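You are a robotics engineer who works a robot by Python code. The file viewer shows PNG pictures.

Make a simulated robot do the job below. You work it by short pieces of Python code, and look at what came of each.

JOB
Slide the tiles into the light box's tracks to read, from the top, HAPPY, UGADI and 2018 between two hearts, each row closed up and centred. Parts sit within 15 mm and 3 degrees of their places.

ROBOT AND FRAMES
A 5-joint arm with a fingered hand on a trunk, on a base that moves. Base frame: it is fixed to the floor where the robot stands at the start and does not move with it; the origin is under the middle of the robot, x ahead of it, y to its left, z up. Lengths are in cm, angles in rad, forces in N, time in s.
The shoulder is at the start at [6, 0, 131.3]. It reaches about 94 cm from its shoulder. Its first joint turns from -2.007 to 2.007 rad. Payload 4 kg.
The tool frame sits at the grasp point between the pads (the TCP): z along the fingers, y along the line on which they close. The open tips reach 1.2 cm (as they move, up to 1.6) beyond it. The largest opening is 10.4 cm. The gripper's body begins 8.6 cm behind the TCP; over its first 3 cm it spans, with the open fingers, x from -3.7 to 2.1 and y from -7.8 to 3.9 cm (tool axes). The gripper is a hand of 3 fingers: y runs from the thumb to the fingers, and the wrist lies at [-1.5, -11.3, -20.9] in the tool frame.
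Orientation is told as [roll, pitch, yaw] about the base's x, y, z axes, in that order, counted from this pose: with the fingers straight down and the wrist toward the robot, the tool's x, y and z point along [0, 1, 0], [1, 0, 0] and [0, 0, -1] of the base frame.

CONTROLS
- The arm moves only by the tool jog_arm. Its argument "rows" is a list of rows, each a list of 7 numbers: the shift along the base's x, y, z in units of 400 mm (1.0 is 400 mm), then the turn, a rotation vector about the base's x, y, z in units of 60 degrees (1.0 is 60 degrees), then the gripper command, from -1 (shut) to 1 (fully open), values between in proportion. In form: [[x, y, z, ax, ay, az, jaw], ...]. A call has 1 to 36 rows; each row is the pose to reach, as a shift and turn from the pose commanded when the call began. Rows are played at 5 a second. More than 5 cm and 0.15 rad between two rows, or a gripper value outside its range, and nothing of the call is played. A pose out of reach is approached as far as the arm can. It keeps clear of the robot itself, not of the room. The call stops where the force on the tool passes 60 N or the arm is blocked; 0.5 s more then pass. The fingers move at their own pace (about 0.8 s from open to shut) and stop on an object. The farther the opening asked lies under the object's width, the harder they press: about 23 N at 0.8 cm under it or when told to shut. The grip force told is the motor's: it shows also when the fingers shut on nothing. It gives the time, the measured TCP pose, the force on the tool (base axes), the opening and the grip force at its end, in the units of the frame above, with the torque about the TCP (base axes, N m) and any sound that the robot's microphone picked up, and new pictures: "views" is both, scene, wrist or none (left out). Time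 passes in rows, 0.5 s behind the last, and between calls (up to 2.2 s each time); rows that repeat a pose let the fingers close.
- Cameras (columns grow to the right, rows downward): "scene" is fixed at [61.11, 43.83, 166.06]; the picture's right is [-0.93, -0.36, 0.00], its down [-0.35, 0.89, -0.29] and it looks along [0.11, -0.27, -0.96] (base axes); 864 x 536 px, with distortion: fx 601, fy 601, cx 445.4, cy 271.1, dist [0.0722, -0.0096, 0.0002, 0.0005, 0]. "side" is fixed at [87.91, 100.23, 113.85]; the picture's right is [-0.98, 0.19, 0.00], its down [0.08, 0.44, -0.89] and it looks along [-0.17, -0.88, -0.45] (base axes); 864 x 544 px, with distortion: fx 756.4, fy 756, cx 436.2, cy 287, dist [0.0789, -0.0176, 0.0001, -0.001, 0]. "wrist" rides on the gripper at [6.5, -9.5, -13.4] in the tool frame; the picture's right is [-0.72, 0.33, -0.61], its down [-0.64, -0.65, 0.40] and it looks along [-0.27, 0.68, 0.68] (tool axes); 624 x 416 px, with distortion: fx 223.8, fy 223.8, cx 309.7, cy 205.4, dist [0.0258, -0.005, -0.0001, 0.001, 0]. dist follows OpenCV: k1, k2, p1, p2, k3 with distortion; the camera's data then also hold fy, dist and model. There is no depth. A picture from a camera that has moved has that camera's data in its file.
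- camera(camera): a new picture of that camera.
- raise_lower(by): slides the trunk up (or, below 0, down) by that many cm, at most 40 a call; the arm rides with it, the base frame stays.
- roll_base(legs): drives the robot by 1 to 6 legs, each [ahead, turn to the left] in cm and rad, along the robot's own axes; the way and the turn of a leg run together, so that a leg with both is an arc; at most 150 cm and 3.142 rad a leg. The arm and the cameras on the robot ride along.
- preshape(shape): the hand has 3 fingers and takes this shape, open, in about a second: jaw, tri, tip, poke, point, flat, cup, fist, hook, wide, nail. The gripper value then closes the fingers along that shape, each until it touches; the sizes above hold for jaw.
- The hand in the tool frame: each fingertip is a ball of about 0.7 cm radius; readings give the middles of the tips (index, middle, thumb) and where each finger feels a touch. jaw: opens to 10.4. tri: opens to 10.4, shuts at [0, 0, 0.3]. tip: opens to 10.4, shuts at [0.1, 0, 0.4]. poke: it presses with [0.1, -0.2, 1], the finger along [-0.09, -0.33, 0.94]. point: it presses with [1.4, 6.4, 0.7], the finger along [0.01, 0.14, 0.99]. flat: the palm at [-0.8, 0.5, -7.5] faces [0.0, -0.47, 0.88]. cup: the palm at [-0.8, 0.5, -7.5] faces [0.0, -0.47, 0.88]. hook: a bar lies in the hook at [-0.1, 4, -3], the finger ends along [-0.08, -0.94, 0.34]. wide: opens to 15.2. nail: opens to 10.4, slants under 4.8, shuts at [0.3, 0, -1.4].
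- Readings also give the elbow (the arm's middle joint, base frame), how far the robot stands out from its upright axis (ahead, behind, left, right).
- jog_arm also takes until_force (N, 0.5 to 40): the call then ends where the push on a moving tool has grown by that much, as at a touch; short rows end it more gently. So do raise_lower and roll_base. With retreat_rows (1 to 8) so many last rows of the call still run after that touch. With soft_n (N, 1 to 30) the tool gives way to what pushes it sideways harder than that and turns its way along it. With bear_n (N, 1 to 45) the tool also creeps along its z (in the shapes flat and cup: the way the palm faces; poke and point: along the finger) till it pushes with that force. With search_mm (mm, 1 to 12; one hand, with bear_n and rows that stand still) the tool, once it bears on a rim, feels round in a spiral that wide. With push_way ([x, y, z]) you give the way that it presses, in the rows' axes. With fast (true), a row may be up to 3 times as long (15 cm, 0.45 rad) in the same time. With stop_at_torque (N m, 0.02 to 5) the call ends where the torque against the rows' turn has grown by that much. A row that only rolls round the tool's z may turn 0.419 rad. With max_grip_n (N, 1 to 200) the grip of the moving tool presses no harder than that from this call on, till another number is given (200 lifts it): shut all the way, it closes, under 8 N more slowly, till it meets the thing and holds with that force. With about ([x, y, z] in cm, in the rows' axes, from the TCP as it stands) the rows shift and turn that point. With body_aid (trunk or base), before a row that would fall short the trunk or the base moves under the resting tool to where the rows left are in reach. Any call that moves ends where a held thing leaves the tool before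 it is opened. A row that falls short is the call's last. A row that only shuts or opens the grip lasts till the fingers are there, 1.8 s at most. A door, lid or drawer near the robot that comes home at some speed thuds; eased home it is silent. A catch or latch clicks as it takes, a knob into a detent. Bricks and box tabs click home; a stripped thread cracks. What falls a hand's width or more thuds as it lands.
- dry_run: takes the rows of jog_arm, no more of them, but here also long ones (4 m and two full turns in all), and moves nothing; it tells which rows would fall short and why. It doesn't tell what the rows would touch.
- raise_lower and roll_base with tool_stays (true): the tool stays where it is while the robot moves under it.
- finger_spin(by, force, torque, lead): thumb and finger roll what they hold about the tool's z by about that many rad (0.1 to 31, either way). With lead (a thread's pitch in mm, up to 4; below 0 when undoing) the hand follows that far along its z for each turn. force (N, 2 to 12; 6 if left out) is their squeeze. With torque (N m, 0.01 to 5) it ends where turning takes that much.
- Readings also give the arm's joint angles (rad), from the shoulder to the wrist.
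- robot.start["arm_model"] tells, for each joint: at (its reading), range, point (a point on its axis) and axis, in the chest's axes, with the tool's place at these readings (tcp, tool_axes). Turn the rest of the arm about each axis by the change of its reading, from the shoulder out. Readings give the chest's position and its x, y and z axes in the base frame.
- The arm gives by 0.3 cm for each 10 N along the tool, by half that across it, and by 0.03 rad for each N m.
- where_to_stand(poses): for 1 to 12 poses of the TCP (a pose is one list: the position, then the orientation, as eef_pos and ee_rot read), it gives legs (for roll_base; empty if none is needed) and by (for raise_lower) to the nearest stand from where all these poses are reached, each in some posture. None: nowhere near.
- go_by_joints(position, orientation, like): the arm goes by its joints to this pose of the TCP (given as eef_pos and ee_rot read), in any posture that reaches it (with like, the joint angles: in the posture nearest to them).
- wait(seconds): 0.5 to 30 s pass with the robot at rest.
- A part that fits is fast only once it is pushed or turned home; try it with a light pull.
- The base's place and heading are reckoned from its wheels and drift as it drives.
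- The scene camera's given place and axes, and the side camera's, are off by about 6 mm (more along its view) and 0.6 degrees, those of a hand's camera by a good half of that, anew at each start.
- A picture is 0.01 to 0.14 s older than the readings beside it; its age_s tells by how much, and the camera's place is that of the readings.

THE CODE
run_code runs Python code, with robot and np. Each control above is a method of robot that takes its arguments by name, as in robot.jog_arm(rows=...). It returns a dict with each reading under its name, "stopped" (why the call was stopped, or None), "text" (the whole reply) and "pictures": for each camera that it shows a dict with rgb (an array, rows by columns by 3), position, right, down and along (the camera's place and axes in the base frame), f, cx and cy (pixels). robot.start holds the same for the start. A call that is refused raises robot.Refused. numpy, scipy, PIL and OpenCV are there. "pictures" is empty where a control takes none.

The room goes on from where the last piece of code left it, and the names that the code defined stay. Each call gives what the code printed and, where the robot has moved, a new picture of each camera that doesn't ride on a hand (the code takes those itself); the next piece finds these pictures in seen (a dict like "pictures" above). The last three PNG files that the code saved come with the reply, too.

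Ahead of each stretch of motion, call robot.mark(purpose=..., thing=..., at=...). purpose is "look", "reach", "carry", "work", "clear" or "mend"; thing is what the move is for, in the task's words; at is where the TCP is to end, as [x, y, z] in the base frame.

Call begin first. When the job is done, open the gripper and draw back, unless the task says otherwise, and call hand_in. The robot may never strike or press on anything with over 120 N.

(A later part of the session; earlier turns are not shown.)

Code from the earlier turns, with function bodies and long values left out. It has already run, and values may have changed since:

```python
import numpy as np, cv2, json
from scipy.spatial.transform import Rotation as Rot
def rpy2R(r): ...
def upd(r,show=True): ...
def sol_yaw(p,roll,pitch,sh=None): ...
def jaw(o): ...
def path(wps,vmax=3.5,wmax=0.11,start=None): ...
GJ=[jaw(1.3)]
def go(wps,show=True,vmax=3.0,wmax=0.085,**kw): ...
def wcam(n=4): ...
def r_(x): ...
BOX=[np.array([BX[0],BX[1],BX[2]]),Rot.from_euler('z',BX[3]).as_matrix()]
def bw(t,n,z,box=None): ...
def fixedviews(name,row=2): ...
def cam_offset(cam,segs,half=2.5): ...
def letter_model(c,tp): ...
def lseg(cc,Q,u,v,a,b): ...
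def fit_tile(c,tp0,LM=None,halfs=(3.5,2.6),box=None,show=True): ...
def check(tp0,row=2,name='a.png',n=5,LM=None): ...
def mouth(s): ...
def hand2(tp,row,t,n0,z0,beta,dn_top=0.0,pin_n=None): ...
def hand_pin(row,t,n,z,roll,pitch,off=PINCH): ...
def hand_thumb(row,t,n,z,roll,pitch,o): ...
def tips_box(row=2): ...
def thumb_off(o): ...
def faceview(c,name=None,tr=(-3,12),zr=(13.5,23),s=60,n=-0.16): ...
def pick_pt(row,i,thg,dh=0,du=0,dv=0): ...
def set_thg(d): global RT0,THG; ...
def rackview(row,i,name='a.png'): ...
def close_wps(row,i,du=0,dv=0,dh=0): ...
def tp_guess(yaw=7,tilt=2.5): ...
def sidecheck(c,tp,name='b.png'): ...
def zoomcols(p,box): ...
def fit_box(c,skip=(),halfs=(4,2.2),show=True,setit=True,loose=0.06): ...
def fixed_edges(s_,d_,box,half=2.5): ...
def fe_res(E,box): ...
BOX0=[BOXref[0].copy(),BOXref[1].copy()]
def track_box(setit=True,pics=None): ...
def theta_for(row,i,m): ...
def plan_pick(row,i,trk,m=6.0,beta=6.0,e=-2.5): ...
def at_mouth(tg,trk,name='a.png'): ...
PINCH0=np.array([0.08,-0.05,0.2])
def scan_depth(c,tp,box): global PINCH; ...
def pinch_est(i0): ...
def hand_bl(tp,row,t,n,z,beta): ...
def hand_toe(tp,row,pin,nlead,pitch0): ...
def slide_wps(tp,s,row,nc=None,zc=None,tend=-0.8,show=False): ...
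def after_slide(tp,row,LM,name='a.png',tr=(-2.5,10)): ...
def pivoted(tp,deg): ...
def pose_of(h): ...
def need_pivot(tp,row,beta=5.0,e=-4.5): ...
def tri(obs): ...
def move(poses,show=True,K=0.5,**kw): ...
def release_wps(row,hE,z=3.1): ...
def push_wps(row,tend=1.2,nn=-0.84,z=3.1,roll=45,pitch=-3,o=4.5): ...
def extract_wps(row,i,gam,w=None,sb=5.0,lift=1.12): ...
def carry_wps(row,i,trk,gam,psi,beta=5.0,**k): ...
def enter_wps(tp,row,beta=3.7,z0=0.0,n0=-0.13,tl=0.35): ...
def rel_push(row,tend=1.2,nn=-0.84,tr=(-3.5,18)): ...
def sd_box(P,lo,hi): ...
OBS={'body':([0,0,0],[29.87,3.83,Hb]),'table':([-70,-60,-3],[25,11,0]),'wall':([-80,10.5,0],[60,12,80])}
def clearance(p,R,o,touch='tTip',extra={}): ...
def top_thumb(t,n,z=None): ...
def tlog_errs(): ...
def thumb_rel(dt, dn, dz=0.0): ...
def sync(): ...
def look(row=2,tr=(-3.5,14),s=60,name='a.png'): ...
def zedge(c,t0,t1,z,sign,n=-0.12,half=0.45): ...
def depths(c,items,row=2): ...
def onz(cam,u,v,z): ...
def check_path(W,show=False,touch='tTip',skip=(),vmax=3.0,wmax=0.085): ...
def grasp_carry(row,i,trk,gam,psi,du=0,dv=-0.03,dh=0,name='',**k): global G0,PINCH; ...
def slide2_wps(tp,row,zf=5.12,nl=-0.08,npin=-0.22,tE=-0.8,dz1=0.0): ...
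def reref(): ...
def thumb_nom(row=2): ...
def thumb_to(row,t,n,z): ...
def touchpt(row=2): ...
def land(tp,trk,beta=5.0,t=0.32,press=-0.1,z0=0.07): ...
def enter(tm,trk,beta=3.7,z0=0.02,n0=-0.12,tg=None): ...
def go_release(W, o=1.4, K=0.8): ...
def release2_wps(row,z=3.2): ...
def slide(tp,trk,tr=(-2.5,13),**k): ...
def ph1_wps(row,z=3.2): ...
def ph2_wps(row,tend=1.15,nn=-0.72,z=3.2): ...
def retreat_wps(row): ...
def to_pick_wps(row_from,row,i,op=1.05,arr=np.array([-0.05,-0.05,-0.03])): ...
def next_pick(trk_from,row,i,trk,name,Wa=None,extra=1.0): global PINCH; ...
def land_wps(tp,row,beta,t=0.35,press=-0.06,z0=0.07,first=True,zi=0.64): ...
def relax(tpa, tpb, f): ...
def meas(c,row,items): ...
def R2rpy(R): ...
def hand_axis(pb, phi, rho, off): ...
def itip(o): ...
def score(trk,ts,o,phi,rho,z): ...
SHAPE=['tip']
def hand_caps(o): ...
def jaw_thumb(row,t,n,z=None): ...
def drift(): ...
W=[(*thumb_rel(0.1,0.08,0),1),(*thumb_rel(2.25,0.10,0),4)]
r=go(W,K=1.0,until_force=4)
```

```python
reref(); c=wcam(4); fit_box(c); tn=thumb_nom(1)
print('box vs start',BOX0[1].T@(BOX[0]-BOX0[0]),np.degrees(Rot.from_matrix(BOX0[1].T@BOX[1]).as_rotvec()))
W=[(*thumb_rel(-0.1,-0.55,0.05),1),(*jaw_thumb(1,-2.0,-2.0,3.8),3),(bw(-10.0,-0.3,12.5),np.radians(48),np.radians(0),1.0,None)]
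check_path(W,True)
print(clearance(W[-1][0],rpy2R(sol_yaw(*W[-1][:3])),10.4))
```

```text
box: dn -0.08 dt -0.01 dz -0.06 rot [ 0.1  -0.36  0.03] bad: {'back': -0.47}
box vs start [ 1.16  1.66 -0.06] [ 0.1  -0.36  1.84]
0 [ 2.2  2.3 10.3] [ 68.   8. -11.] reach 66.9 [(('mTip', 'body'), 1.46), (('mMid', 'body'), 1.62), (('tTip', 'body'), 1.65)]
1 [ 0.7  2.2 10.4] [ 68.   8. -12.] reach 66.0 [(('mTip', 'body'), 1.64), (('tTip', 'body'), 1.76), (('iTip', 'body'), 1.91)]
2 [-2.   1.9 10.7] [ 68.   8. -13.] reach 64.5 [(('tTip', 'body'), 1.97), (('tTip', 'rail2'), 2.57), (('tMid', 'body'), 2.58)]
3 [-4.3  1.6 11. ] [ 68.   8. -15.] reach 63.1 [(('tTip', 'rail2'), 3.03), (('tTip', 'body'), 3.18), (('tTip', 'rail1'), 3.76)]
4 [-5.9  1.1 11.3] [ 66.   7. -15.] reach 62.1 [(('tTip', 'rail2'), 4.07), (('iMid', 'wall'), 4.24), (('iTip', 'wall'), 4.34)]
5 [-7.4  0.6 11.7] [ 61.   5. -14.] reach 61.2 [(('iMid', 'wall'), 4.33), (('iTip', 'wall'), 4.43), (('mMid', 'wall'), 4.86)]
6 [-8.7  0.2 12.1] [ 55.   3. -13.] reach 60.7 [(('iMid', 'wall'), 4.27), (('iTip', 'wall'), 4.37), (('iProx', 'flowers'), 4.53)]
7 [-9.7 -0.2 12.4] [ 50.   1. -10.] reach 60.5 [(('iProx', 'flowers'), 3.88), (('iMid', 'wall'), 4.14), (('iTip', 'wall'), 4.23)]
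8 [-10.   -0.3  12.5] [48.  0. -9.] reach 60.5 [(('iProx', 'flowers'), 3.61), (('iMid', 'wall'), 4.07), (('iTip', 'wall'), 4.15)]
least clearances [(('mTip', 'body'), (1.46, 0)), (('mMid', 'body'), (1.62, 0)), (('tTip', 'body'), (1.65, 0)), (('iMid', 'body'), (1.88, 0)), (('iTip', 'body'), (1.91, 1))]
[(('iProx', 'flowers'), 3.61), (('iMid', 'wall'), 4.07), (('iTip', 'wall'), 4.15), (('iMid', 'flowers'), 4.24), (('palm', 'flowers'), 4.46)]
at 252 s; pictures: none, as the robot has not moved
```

```python
OBS['wall']=([-80,9.7,0],[60,12,80]); OBS['flowers']=([-45,4.5,20.3],[-6.8,11,30])
robot.mark(purpose='clear',thing='tile A',at=list(map(float,W[-1][0])))
r=go(W,K=0.8)
r=upd(robot.preshape(shape='tip')); SHAPE[0]='tip'; GJ[0]=1.0; sync()
print(r['fingertips'],r['opening'])
print(drift())
PINCH=PINCH0.copy(); gam,psi=plan_pick(1,3,1,m=6,beta=5,e=-6); gam+=1.0
W=to_pick_wps(1,1,3)[1:]; check_path(W,True)
```

```text
t 254.3 p [102.09, 26.25, 63.47] rpy [0.844, -0.004, -0.165] F [-0.3, -0.5, 0.2] open 9.7 grip 0.0 chestz 82.43 ["joints allow a turn about the tool's z of: [0.0, 0.0]"]
   err [ 0.04 -0.01  0.15] [ 0.36 -0.23 -0.09] tips [[0.64, 5.95, 0.35], [-1.14, 5.89, 0.43], [0.0, -5.91, 0.14]] stopped None
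t 255.3 p [102.09, 26.25, 63.46] rpy [0.844, -0.004, -0.165] F [0.4, -0.6, -0.1] open 9.64 grip 0.1 chestz 82.43 []
[[-0.02, 5.68, 0.28], [-0.85, -0.23, -4.25], [0.0, -5.91, 0.14]] 9.64
(np.float64(-0.00859375), [-0.04640625, 0.06359375])
theta 12.2 gamma 16.7
0 [-10.6  -0.6  12.6] [48. -0. -9.] reach 60.1 [(('iProx', 'flowers'), 3.26), (('iMid', 'wall'), 3.74), (('iTip', 'wall'), 3.84)]
1 [-12.2  -1.3  12.5] [45. -0. -9.] reach 59.1 [(('iProx', 'flowers'), 3.67), (('iMid', 'flowers'), 4.32), (('palm', 'flowers'), 4.48)]
2 [-14.6  -2.5  12.5] [42. -0. -9.] reach 57.8 [(('iProx', 'flowers'), 4.4), (('iMid', 'flowers'), 4.74), (('palm', 'flowers'), 5.36)]
3 [-17.6  -3.9  12.4] [37. -0. -8.] reach 56.2 [(('iTip', 'rack'), 4.17), (('iMid', 'rack'), 4.7), (('iProx', 'flowers'), 5.46)]
4 [-21.1  -5.6  12.3] [33. -0. -7.] reach 54.6 [(('iTip', 'rack'), 3.45), (('tTip', 'rack'), 4.01), (('iMid', 'rack'), 4.47)]
5 [-24.7  -7.3  12.2] [28. -0. -6.] reach 53.0 [(('iTip', 'rack'), 3.29), (('tTip', 'rack'), 3.33), (('iMid', 'rack'), 4.37)]
6 [-28.3  -8.9  12. ] [23. -0. -4.] reach 51.6 [(('iTip', 'rack'), 3.11), (('tTip', 'rack'), 3.16), (('iMid', 'rack'), 4.23)]
7 [-31.7 -10.5  11.8] [19. -0. -2.] reach 50.3 [(('iTip', 'rack'), 2.9), (('tTip', 'rack'), 2.96), (('iMid', 'rack'), 4.06)]
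8 [-34.7 -11.8  11.6] [15. -0. -1.] reach 49.2 [(('iTip', 'rack'), 2.66), (('tTip', 'rack'), 2.72), (('iMid', 'rack'), 3.84)]
9 [-37.  -12.7  11.3] [13. -0. -0.] reach 48.4 [(('iTip', 'rack'), 2.39), (('tTip', 'rack'), 2.45), (('iMid', 'rack'), 3.58)]
10 [-38.5 -13.3  11. ] [12.  0. -1.] reach 47.9 [(('iTip', 'rack'), 2.09), (('tTip', 'rack'), 2.15), (('iMid', 'rack'), 3.28)]
11 [-39.5 -13.5  10.1] [12.  0. -1.] reach 47.7 [(('iTip', 'rack'), 1.14), (('tTip', 'rack'), 1.2), (('iMid', 'rack'), 2.33)]
12 [-40.  -13.7   8.8] [12.  0. -2.] reach 47.6 [(('iTip', 'rack'), -0.1), (('tTip', 'rack'), -0.04), (('iMid', 'rack'), 1.09)]
13 [-40.  -13.7   7.9] [12.  0. -2.] reach 47.7 [(('iTip', 'rack'), -1.07), (('tTip', 'rack'), -1.01), (('iMid', 'rack'), 0.12)]
14 [-40.  -13.7   7. ] [12.  0. -2.] reach 47.7 [(('iTip', 'rack'), -1.93), (('tTip', 'rack'), -1.87), (('iMid', 'rack'), -0.74)]
15 [-40.  -13.7   6.6] [12.  0. -2.] reach 47.8 [(('iTip', 'rack'), -2.3), (('tTip', 'rack'), -2.24), (('iMid', 'rack'), -1.11)]
least clearances [(('iTip', 'rack'), (-2.3, 15)), (('tTip', 'rack'), (-2.24, 15)), (('iMid', 'rack'), (-1.11, 15)), (('tMid', 'rack'), (-0.48, 15)), (('mTip', 'rack'), (0.74, 15))]
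at 255 s; pictures: scene, side
```

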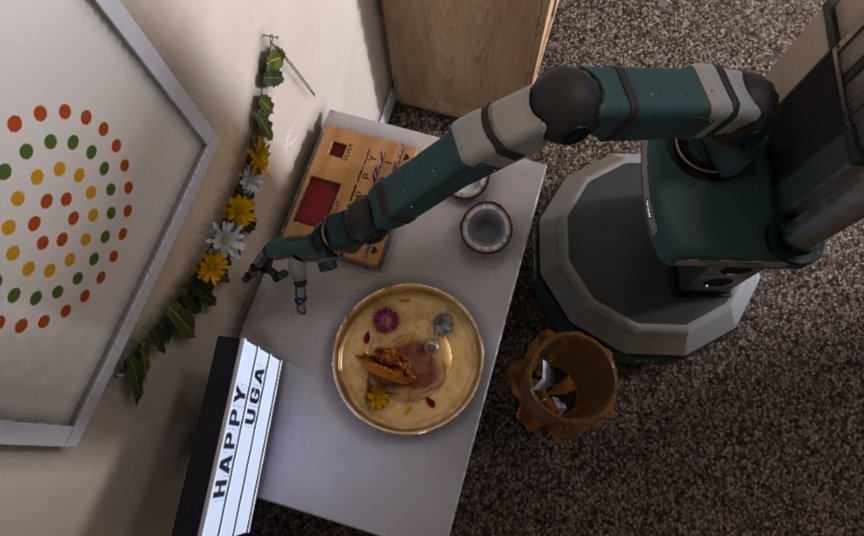

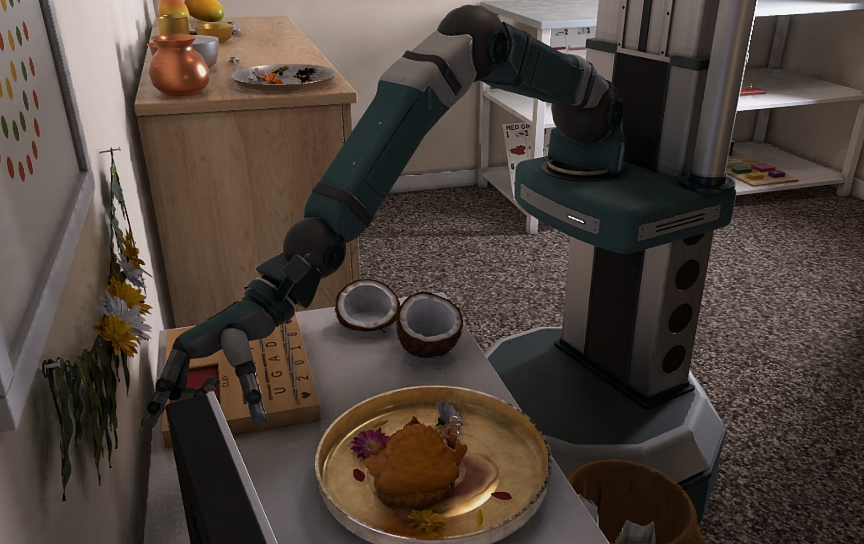

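```python
W=to_pick_wps(1,1,3)[1:]
P=path(W,3.0,0.085); gs=np.interp(np.arange(len(P)),[0,5],[0.6,jaw(1.05)]); P=[(p,q,float(g)) for (p,q,_),g in zip(P,gs)]
robot.mark(purpose='reach',thing='tile D',at=list(map(float,W[-1][0])))
r=move(P[:13],K=0.8); GJ[0]=jaw(1.05)
print(r['opening'])
if abs(r['opening']-1.05)<0.3:
    r=move(P[13:],K=0.8); c=rackview(1,3); track_box(True)
```

```text
t 258.3 p [96.77, -6.02, 59.79] rpy [0.21, 0.001, -0.03] F [-0.1, -0.4, -0.2] open 1.22 grip 0.1 chestz 82.43 ["joints allow a turn about the tool's z of: [0.0, 0.0]"]
   err [0.07 0.04 0.21] [-0.18  0.09  0.2 ] tips [[0.06, 1.17, 0.37], [-0.86, -0.28, -4.72], [0.04, -1.43, 0.3]] stopped None
1.22
t 259.2 p [96.47, -6.07, 57.24] rpy [0.209, -0.006, -0.029] F [0.3, 0.1, -0.6] open 1.22 grip 0.2 chestz 82.43 ["joints allow a turn about the tool's z of: [0.0, 0.0]"]
   err [-0.17 -0.01 -0.13] [-0.18 -0.27  0.23] tips [[0.06, 1.17, 0.37], [-0.86, -0.28, -4.72], [0.04, -1.43, 0.3]] stopped None
pinch in rack [5.33 4.61 3.45] slot ('D', 4.31, 4.72) misalign 5.9
box moved: n 1.089 t 1.655 yaw 1.96 {}
at 259 s; pictures: scene, side, a.png
```

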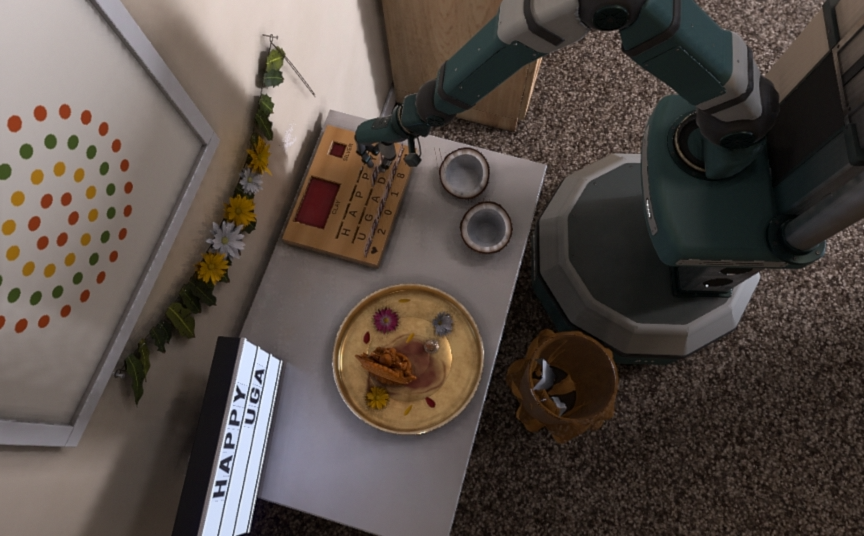

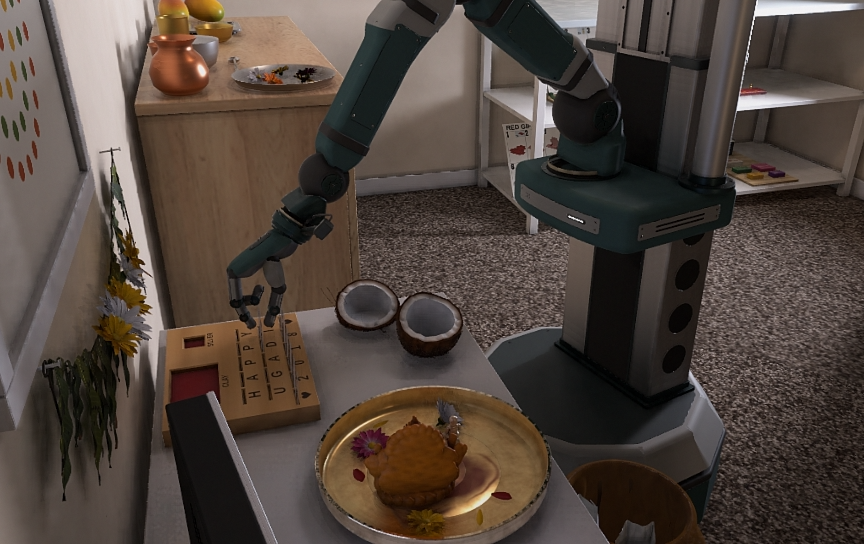

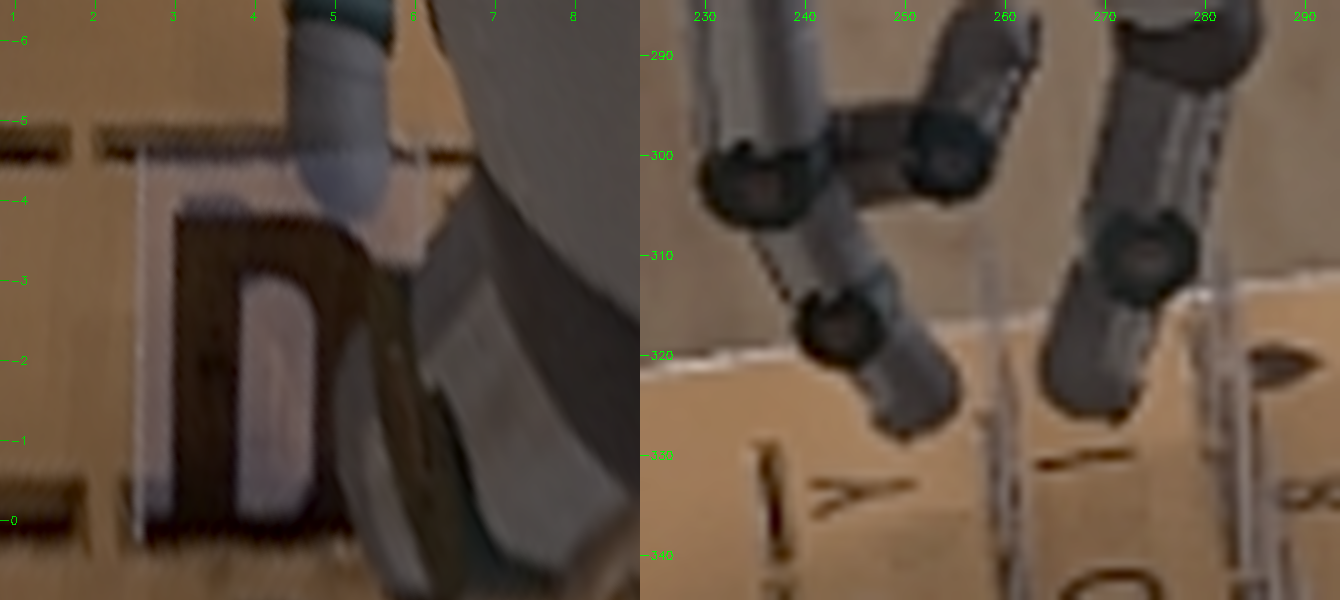

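```python
c,tp,tg=grasp_carry(1,3,1,gam,psi,dv=0,dh=0.05,name='tile D',sb=6.0); LM=letter_model(c,tp)
```

```text
t 260.8 p [96.68, -6.09, 57.46] rpy [0.221, -0.002, -0.037] F [0.3, 0.7, 0.9] open 0.01 grip 3.4 chestz 82.43 ['mean force: [-0.27, -0.19, 0.7]', 'touch: [[0.09, -0.25, 0.42], -, [0.08, -0.28, 0.48]]', "joints allow a turn about the tool's z of: [0.0, 0.0]"]
   err [0.08 0.01 0.05] [ 0.38 -0.12 -0.29] tips [[0.23, 0.36, 0.4], [-0.87, -0.43, -5.15], [0.02, -0.9, 0.42]] stopped None
pinch in rack [5.37 4.8  3.65] slot ('D', 4.31, 4.72) misalign 6.3
PINCH [ 0.12 -0.25  0.43]
extract: w 2.61 sideways -1.92
least clearances [(('iTip', 'rack'), (-2.06, 0)), (('tTip', 'rack'), (-2.01, 0)), (('iMid', 'rack'), (-0.86, 0)), (('tMid', 'rack'), (-0.26, 0)), (('mTip', 'rack'), (0.97, 0))]
t 266.2 p [100.16, 31.5, 64.03] rpy [0.611, -0.006, 0.04] F [0.8, 0.6, 0.0] open 0.01 grip 3.0 chestz 82.43 ['touch: [[0.08, -0.22, 0.51], -, [0.1, -0.29, 0.48]]', "joints allow a turn about the tool's z of: [0.0, 0.0]"]
   err [-0.06 -0.03 -0.14] [-0.16  0.19  0.18] tips [[0.23, 0.36, 0.4], [-0.93, -0.37, -5.29], [0.02, -0.9, 0.42]] stopped None
PINCH [ 0.11 -0.25  0.46]
box: dn -0.03 dt -0.07 dz 0.03 rot [-0.   -0.12  0.08] bad: {}
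tile: in-plane -14.7 tilt -1.9 yaw 8.0 | pinch 0.77 from right, 1.67 from top | mad 0.07 out 2 n [9, 5, 8, 8] 0
  BL [-0.75 -0.29  0.5 ] TL [-1.6  -0.95  7.03] pinch [-3.96 -1.02  5.02] beta 7.4 toe-out -5.1
beta 3.5 toe-out -3.9 [30.02  4.28]
beta 5 toe-out -5.4 [31.52  4.47]
at 266 s; pictures: scene, side, b.png, a.png
```

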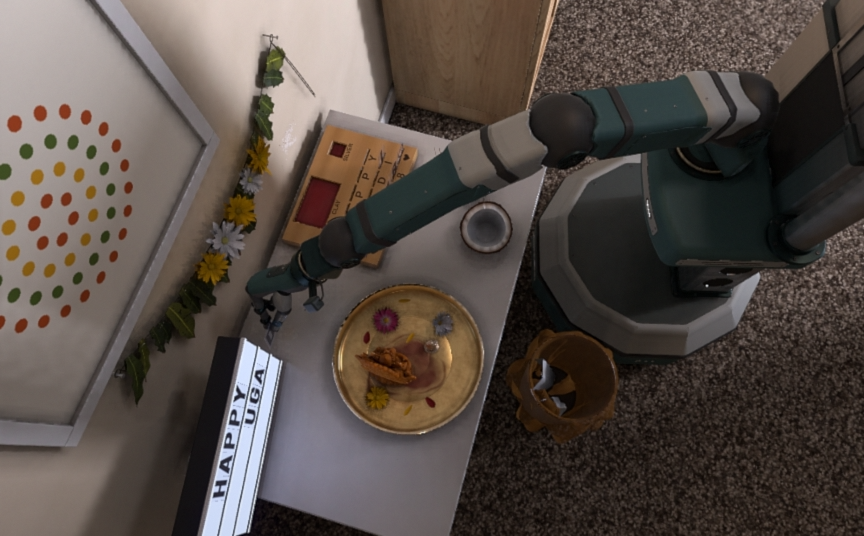

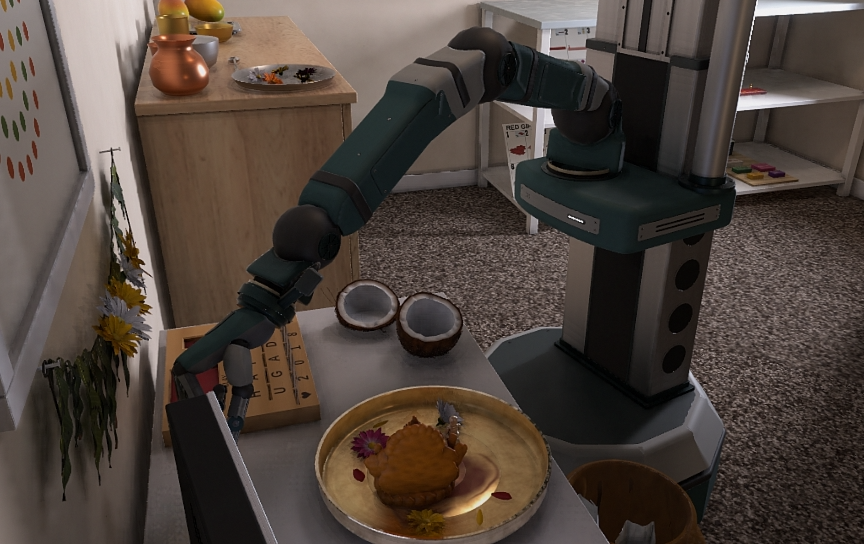

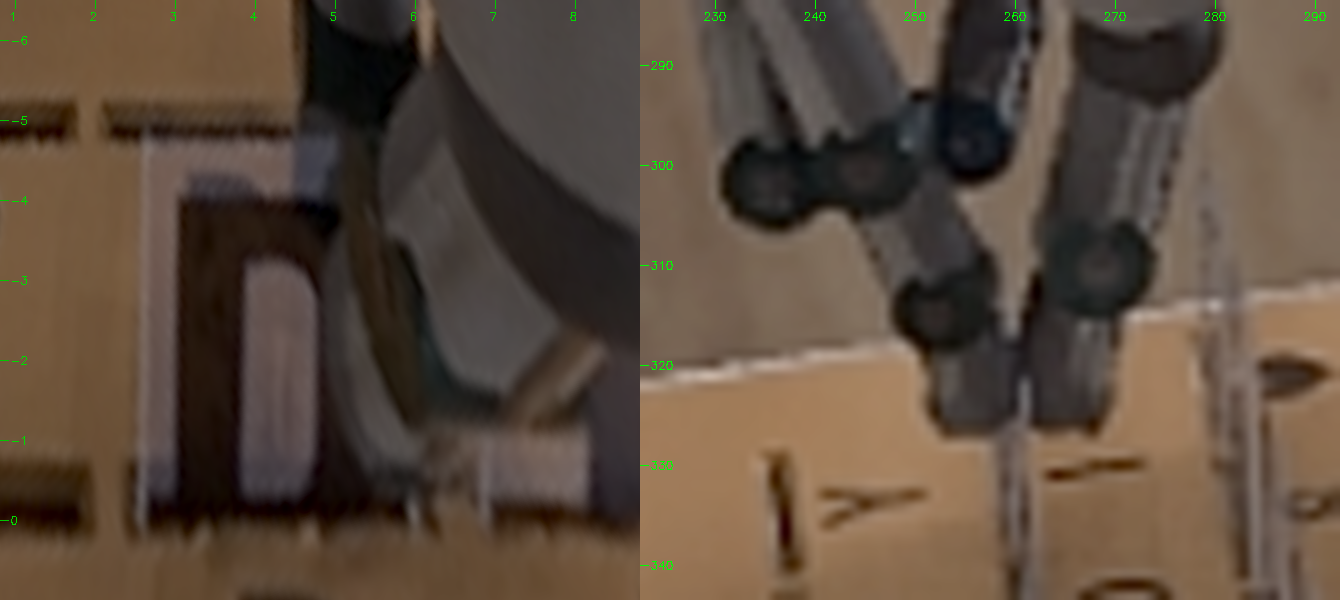

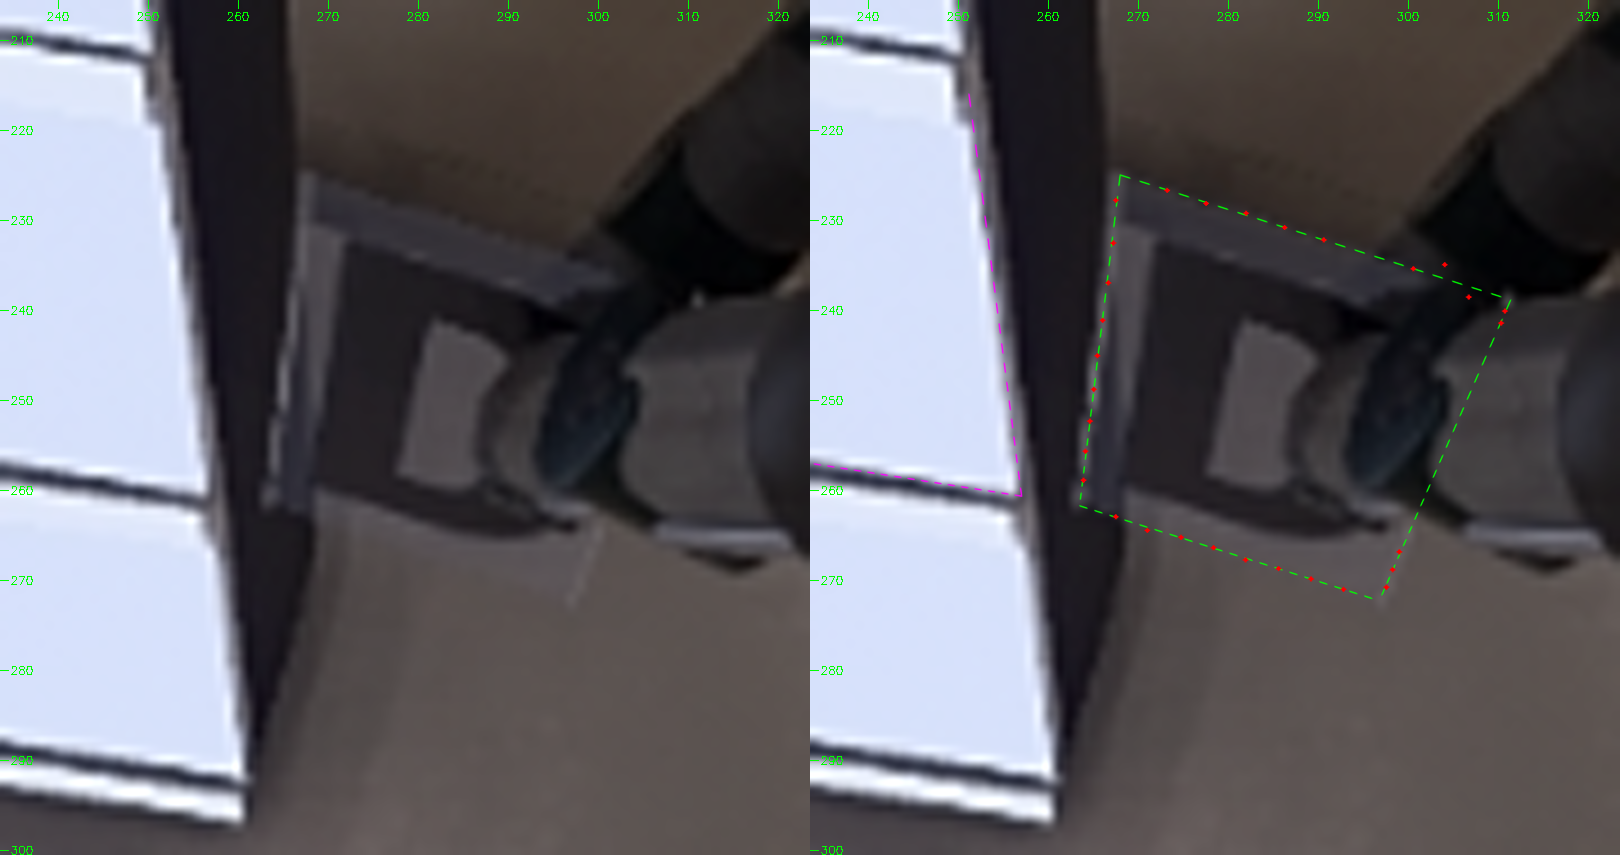

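```python
c,tp1,s=land(tp,1,beta=4.8,t=0.34,press=-0.06,z0=0.07)
```

```text
t 268.1 p [100.52, 33.09, 63.75] rpy [0.547, 0.079, 0.045] F [0.1, 0.6, -0.2] open 0.01 grip 2.9 chestz 82.43 ['touch: [[0.09, -0.16, 0.4], -, [0.01, -0.33, 0.33]]', "joints allow a turn about the tool's z of: [0.0, 0.0]"]
   err [-0.02  0.07 -0.03] [-0.06  0.12  0.06] tips [[0.23, 0.36, 0.4], [-0.93, -0.37, -5.29], [0.02, -0.9, 0.42]] stopped None
box: dn -0.06 dt 0.02 dz -0.04 rot [-0.02 -0.09 -0.01] bad: {'back': -0.41}
tile: in-plane -14.6 tilt -1.4 yaw 8.7 | pinch 0.77 from right, 1.68 from top | mad 0.04 out 6 n [0, 5, 8, 6] 27
  BL [ 0.38 -0.06  0.14] TL [-0.19 -0.06  6.74] pinch [-2.64 -0.25  4.84] beta 4.9 toe-out -4.3
(array([ 0.  , -0.09,  0.11]), array([ 0.  , -0.04,  6.76]))
at 268 s; pictures: scene, side, a.png
```

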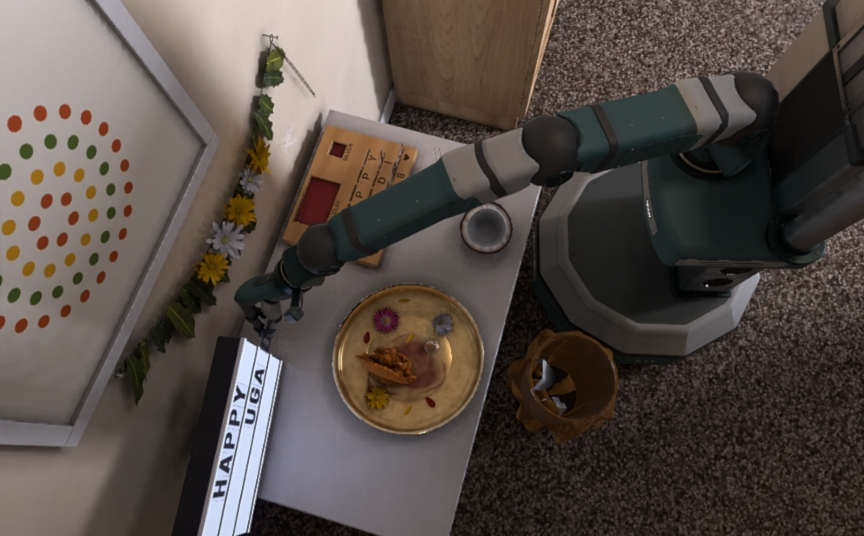

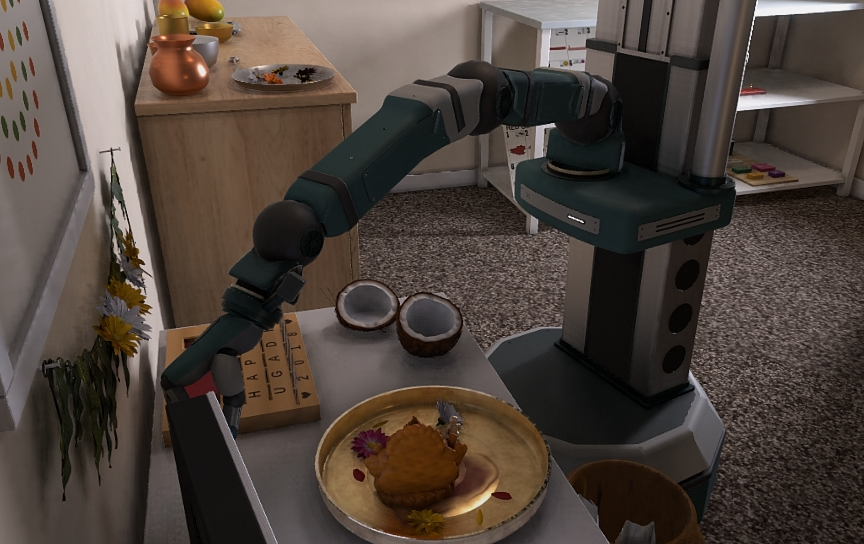

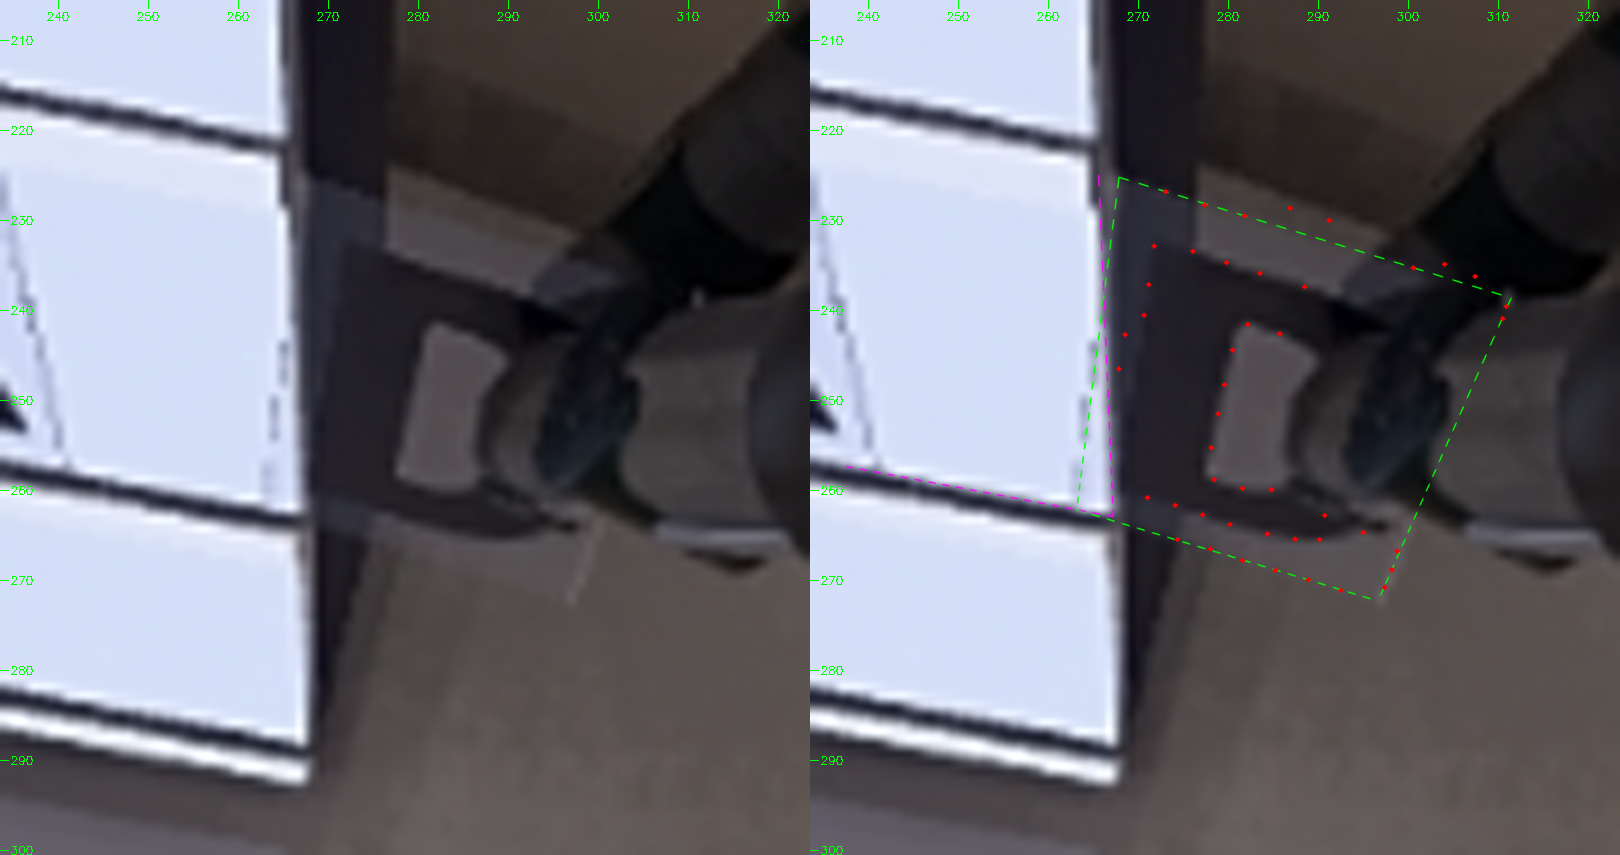

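```python
c,tp2,s=enter(0.5*tp+0.5*tp1,1,beta=3.7,z0=0.03,n0=-0.09)
```

```text
t 269.2 p [100.4, 33.47, 63.8] rpy [0.528, 0.074, 0.068] F [0.2, -0.4, 0.9] open 0.01 grip 3.2 chestz 82.43 ['touch: [[0.17, -0.25, 0.35], -, [0.16, -0.23, 0.39]]', "joints allow a turn about the tool's z of: [0.0, 0.0]"]
   err [-0.   -0.16  0.03] [ 0.08  0.07 -0.16] tips [[0.23, 0.36, 0.4], [-0.93, -0.37, -5.29], [0.02, -0.9, 0.42]] stopped None
box: dn -0.04 dt -0.05 dz -0.03 rot [-0.02 -0.05 -0.03] bad: {'face1': 1.19}
tile: in-plane -14.1 tilt -1.2 yaw 9.2 | pinch 0.78 from right, 1.73 from top | mad 0.04 out 2 n [0, 5, 7, 5] 21
  BL [ 0.73 -0.16  0.18] TL [ 0.23 -0.14  6.78] pinch [-2.24 -0.26  4.86] beta 4.3 toe-out -2.4
(array([ 0.  , -0.19,  0.12]), array([ 0.  , -0.15,  6.76]))
at 269 s; pictures: scene, side, a.png, b.png
```

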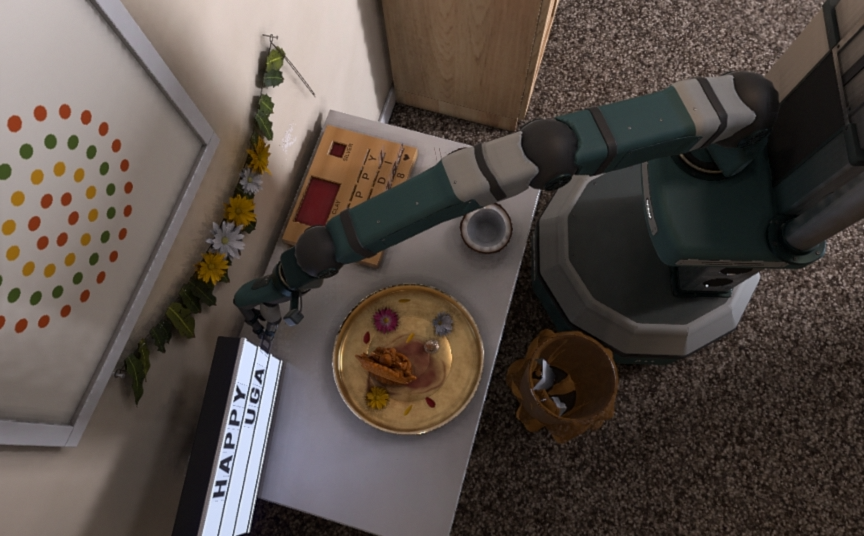

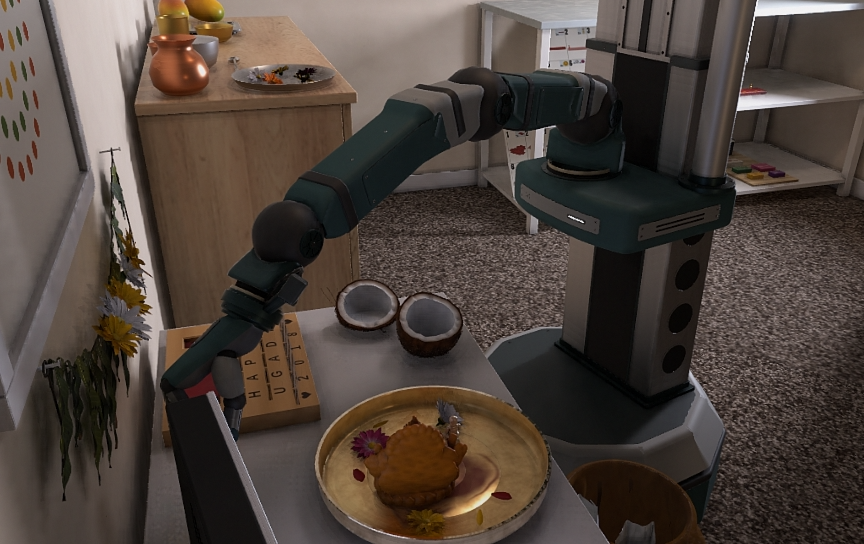

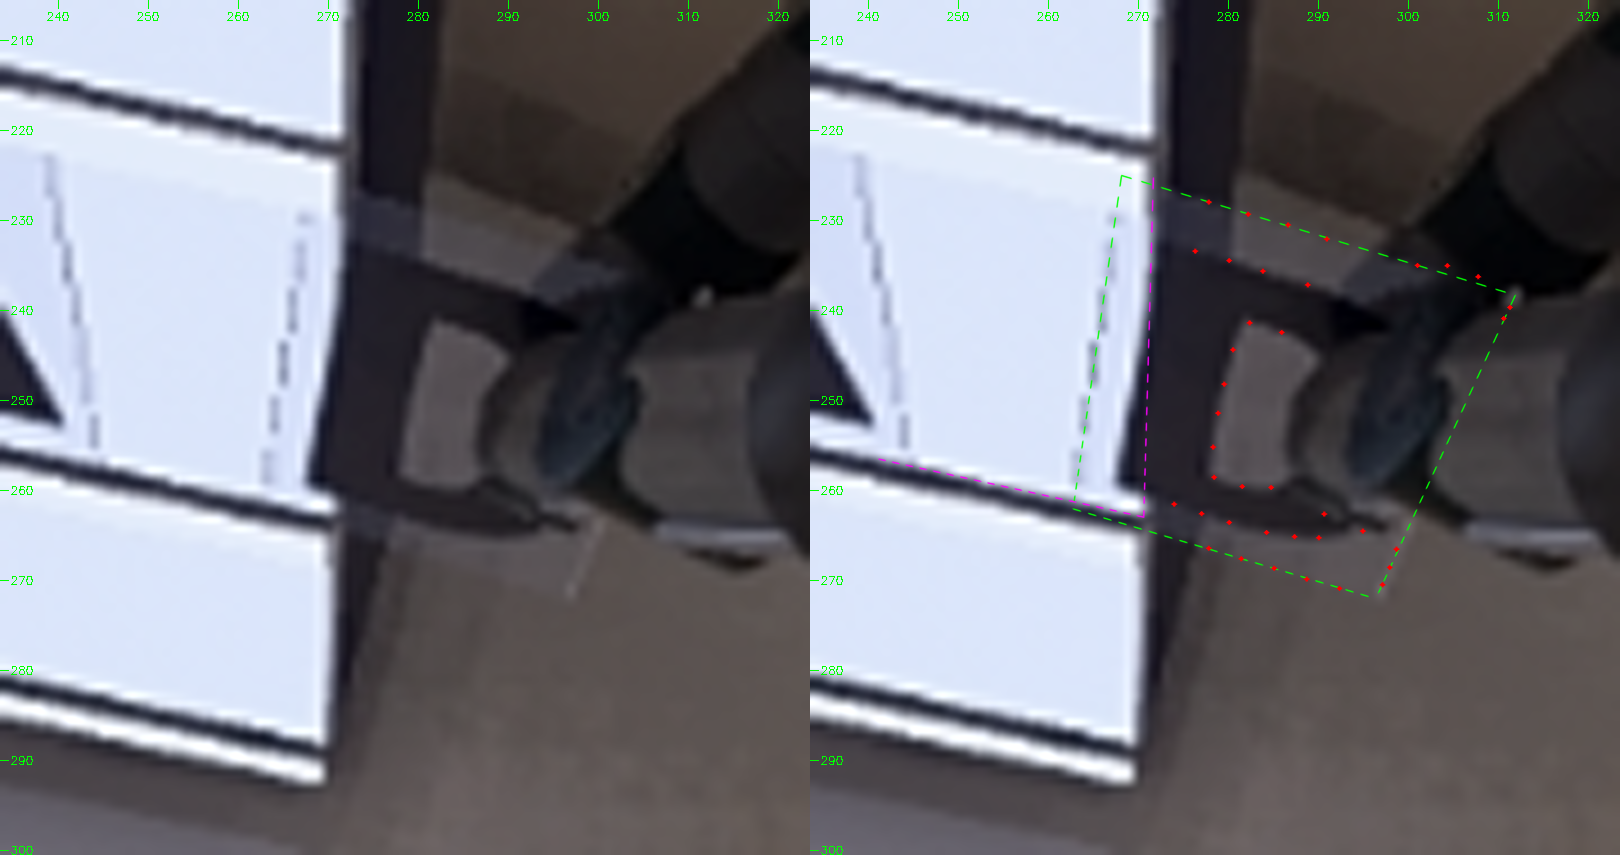

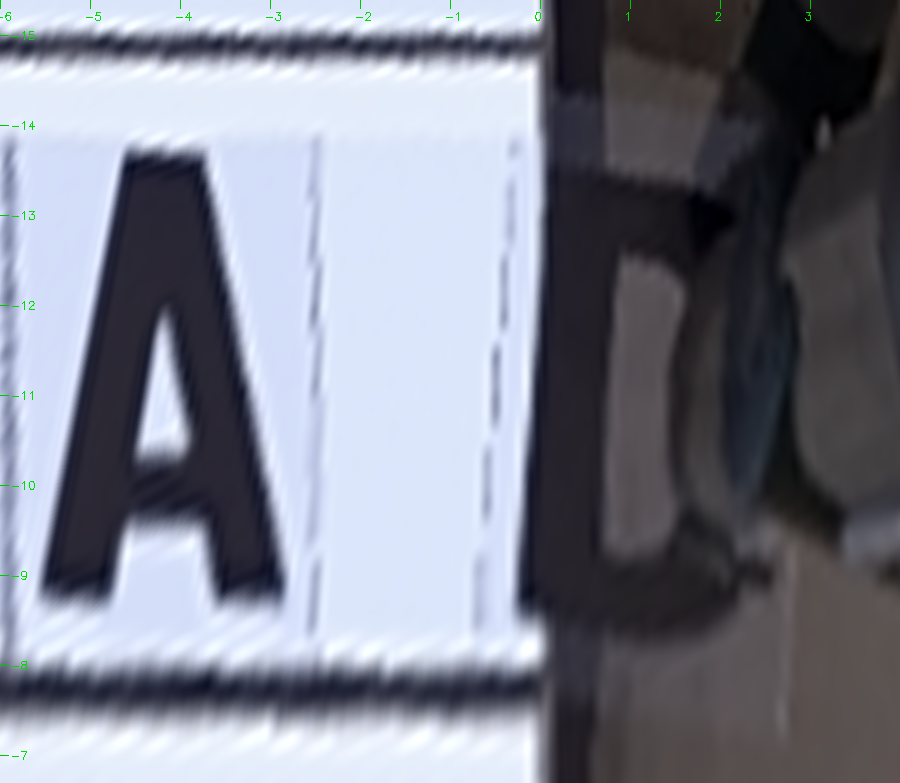

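```python
out=slide(relax(tp,tp2,0.45),1,nl=-0.08,npin=-0.2,zf=5.12)
```

```text
BL [ 1.21 -0.08  0.21] TL [ 0.66 -0.08  6.81] pinch [-1.79 -0.24  4.87] beta 4.8 toe-out -3.5
  BL [ 2.18 -0.08  0.22] TL [ 1.66 -0.08  6.82] pinch [-0.8  -0.2   4.89] beta 4.5 toe-out -2.6
t 270.7 p [100.17, 34.76, 63.92] rpy [0.538, 0.078, 0.073] F [-0.4, -1.1, 2.1] open 0.01 grip 3.7 chestz 82.42 ['touch: [[0.11, -0.19, 0.39], -, [0.1, -0.27, 0.21]]', "joints allow a turn about the tool's z of: [0.0, 0.0]"]
   err [ 0.04 -0.03  0.09] [ 0.12  0.08 -0.07] tips [[0.23, 0.36, 0.4], [-0.93, -0.37, -5.29], [-0.05, -0.73, 0.3]] stopped None
box: dn 0.01 dt -0.09 dz 0.06 rot [ 0.07 -0.12 -0.01] bad: {'back': -0.63}
tile: in-plane -15.5 tilt -1.5 yaw 9.0 | pinch 0.83 from right, 1.83 from top | mad 0.06 out 1 n [0, 5, 3, 2] 26
  BL [ 2.04 -0.12  0.27] TL [ 1.64 -0.11  6.88] pinch [-0.8  -0.22  4.89] beta 3.4 toe-out -2.4
(array([ 0.  , -0.21,  0.15]), array([ 0.  , -0.18,  6.78]))
at 271 s; pictures: scene, side, a.png
```

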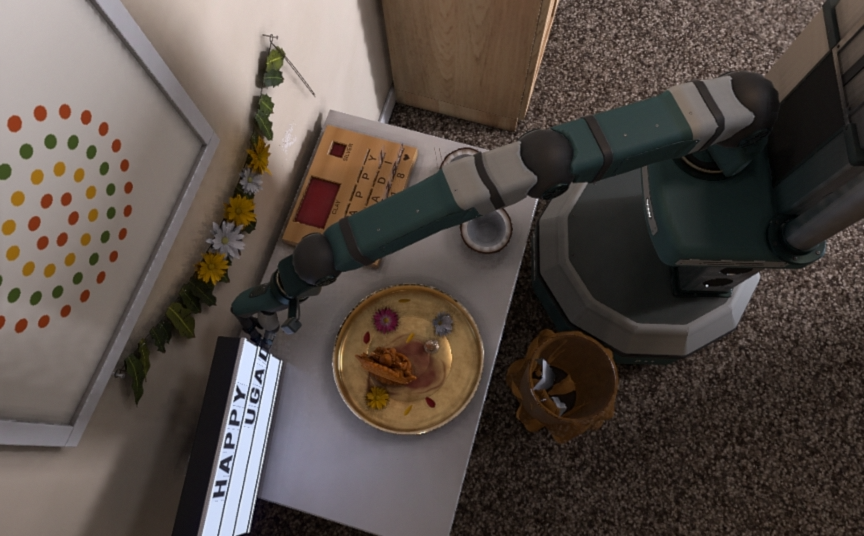

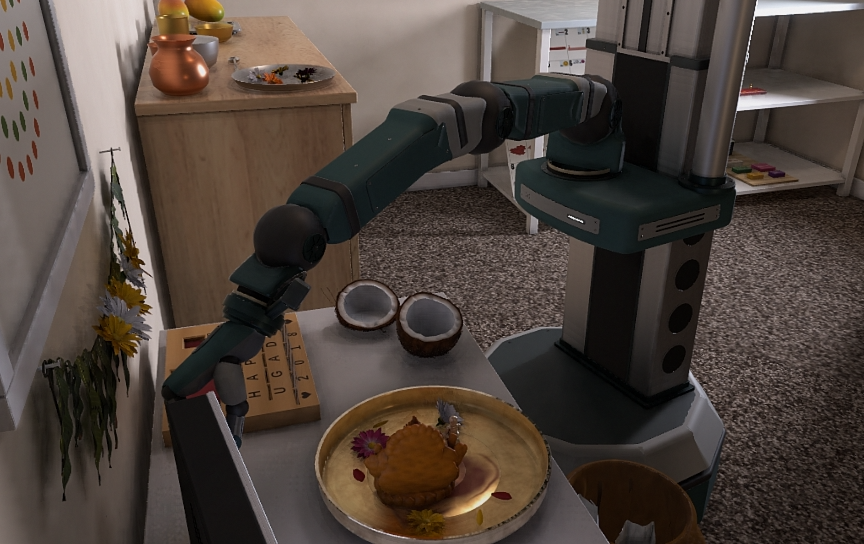

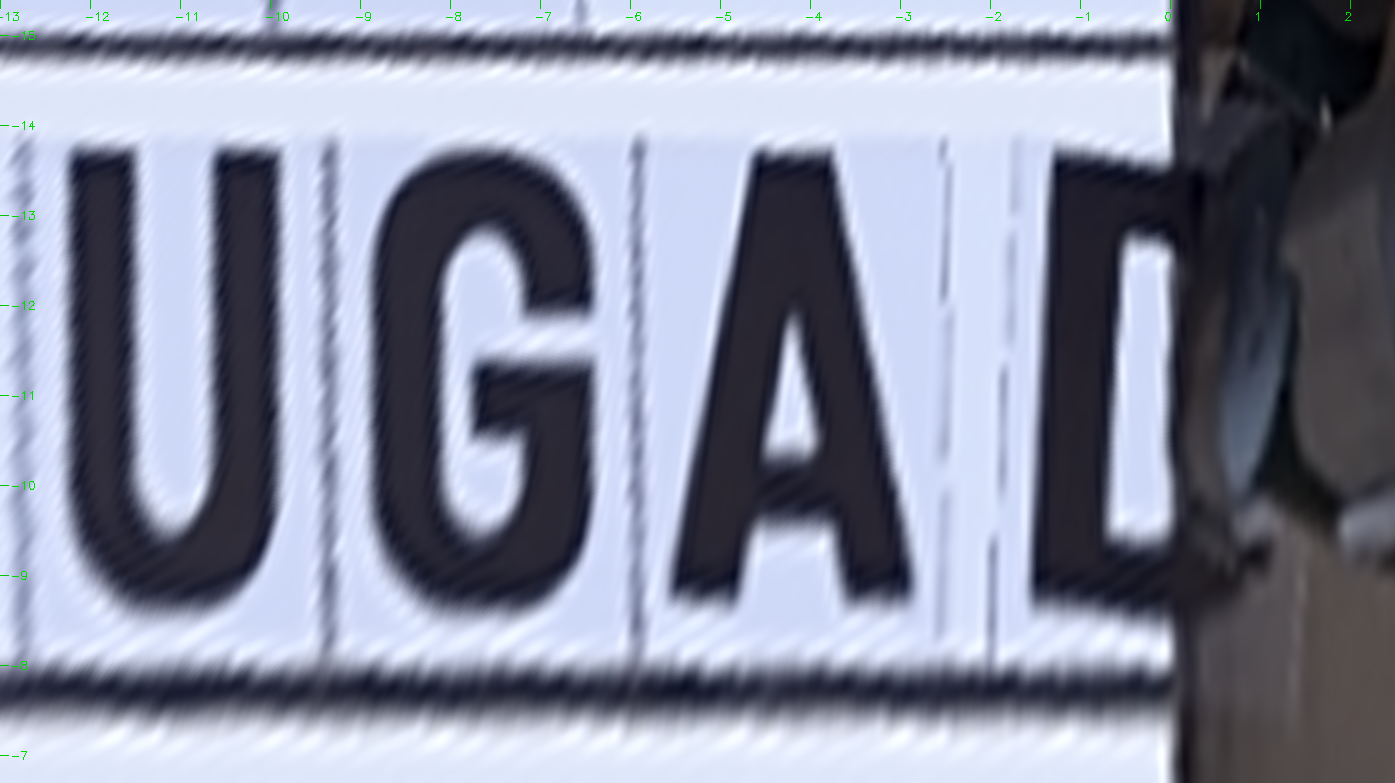

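```python
W=release2_wps(1); check_path(W)
robot.mark(purpose='clear',thing='tile D',at=list(map(float,W[-1][0])))
r=go_release(W); c=look(1,tr=(-4,14))
```

```text
least clearances [(('iTip', 'body'), (0.97, 0)), (('iProx', 'flowers'), (1.14, 0)), (('palm', 'flowers'), (1.26, 0)), (('tTip', 'rail2'), (1.5, 0)), (('tTip', 'body'), (1.73, 0))]
t 273.4 p [103.49, 32.69, 62.17] rpy [0.78, -0.049, -0.062] F [-0.1, 0.3, -0.8] open 4.23 grip 0.1 chestz 82.43 ["joints allow a turn about the tool's z of: [0.0, 0.0]"]
   err [-0.04 -0.11 -0.1 ] rows 7 time 2.7 None
box: dn -0.04 dt -0.09 dz -0.04 rot [ 0.02 -0.23 -0.11] bad: {}
[[-4.74  5.63  3.41]
 [-7.69  1.02  6.33]
 [-3.02 -0.05  3.2 ]]
at 273 s; pictures: scene, side, a.png
```

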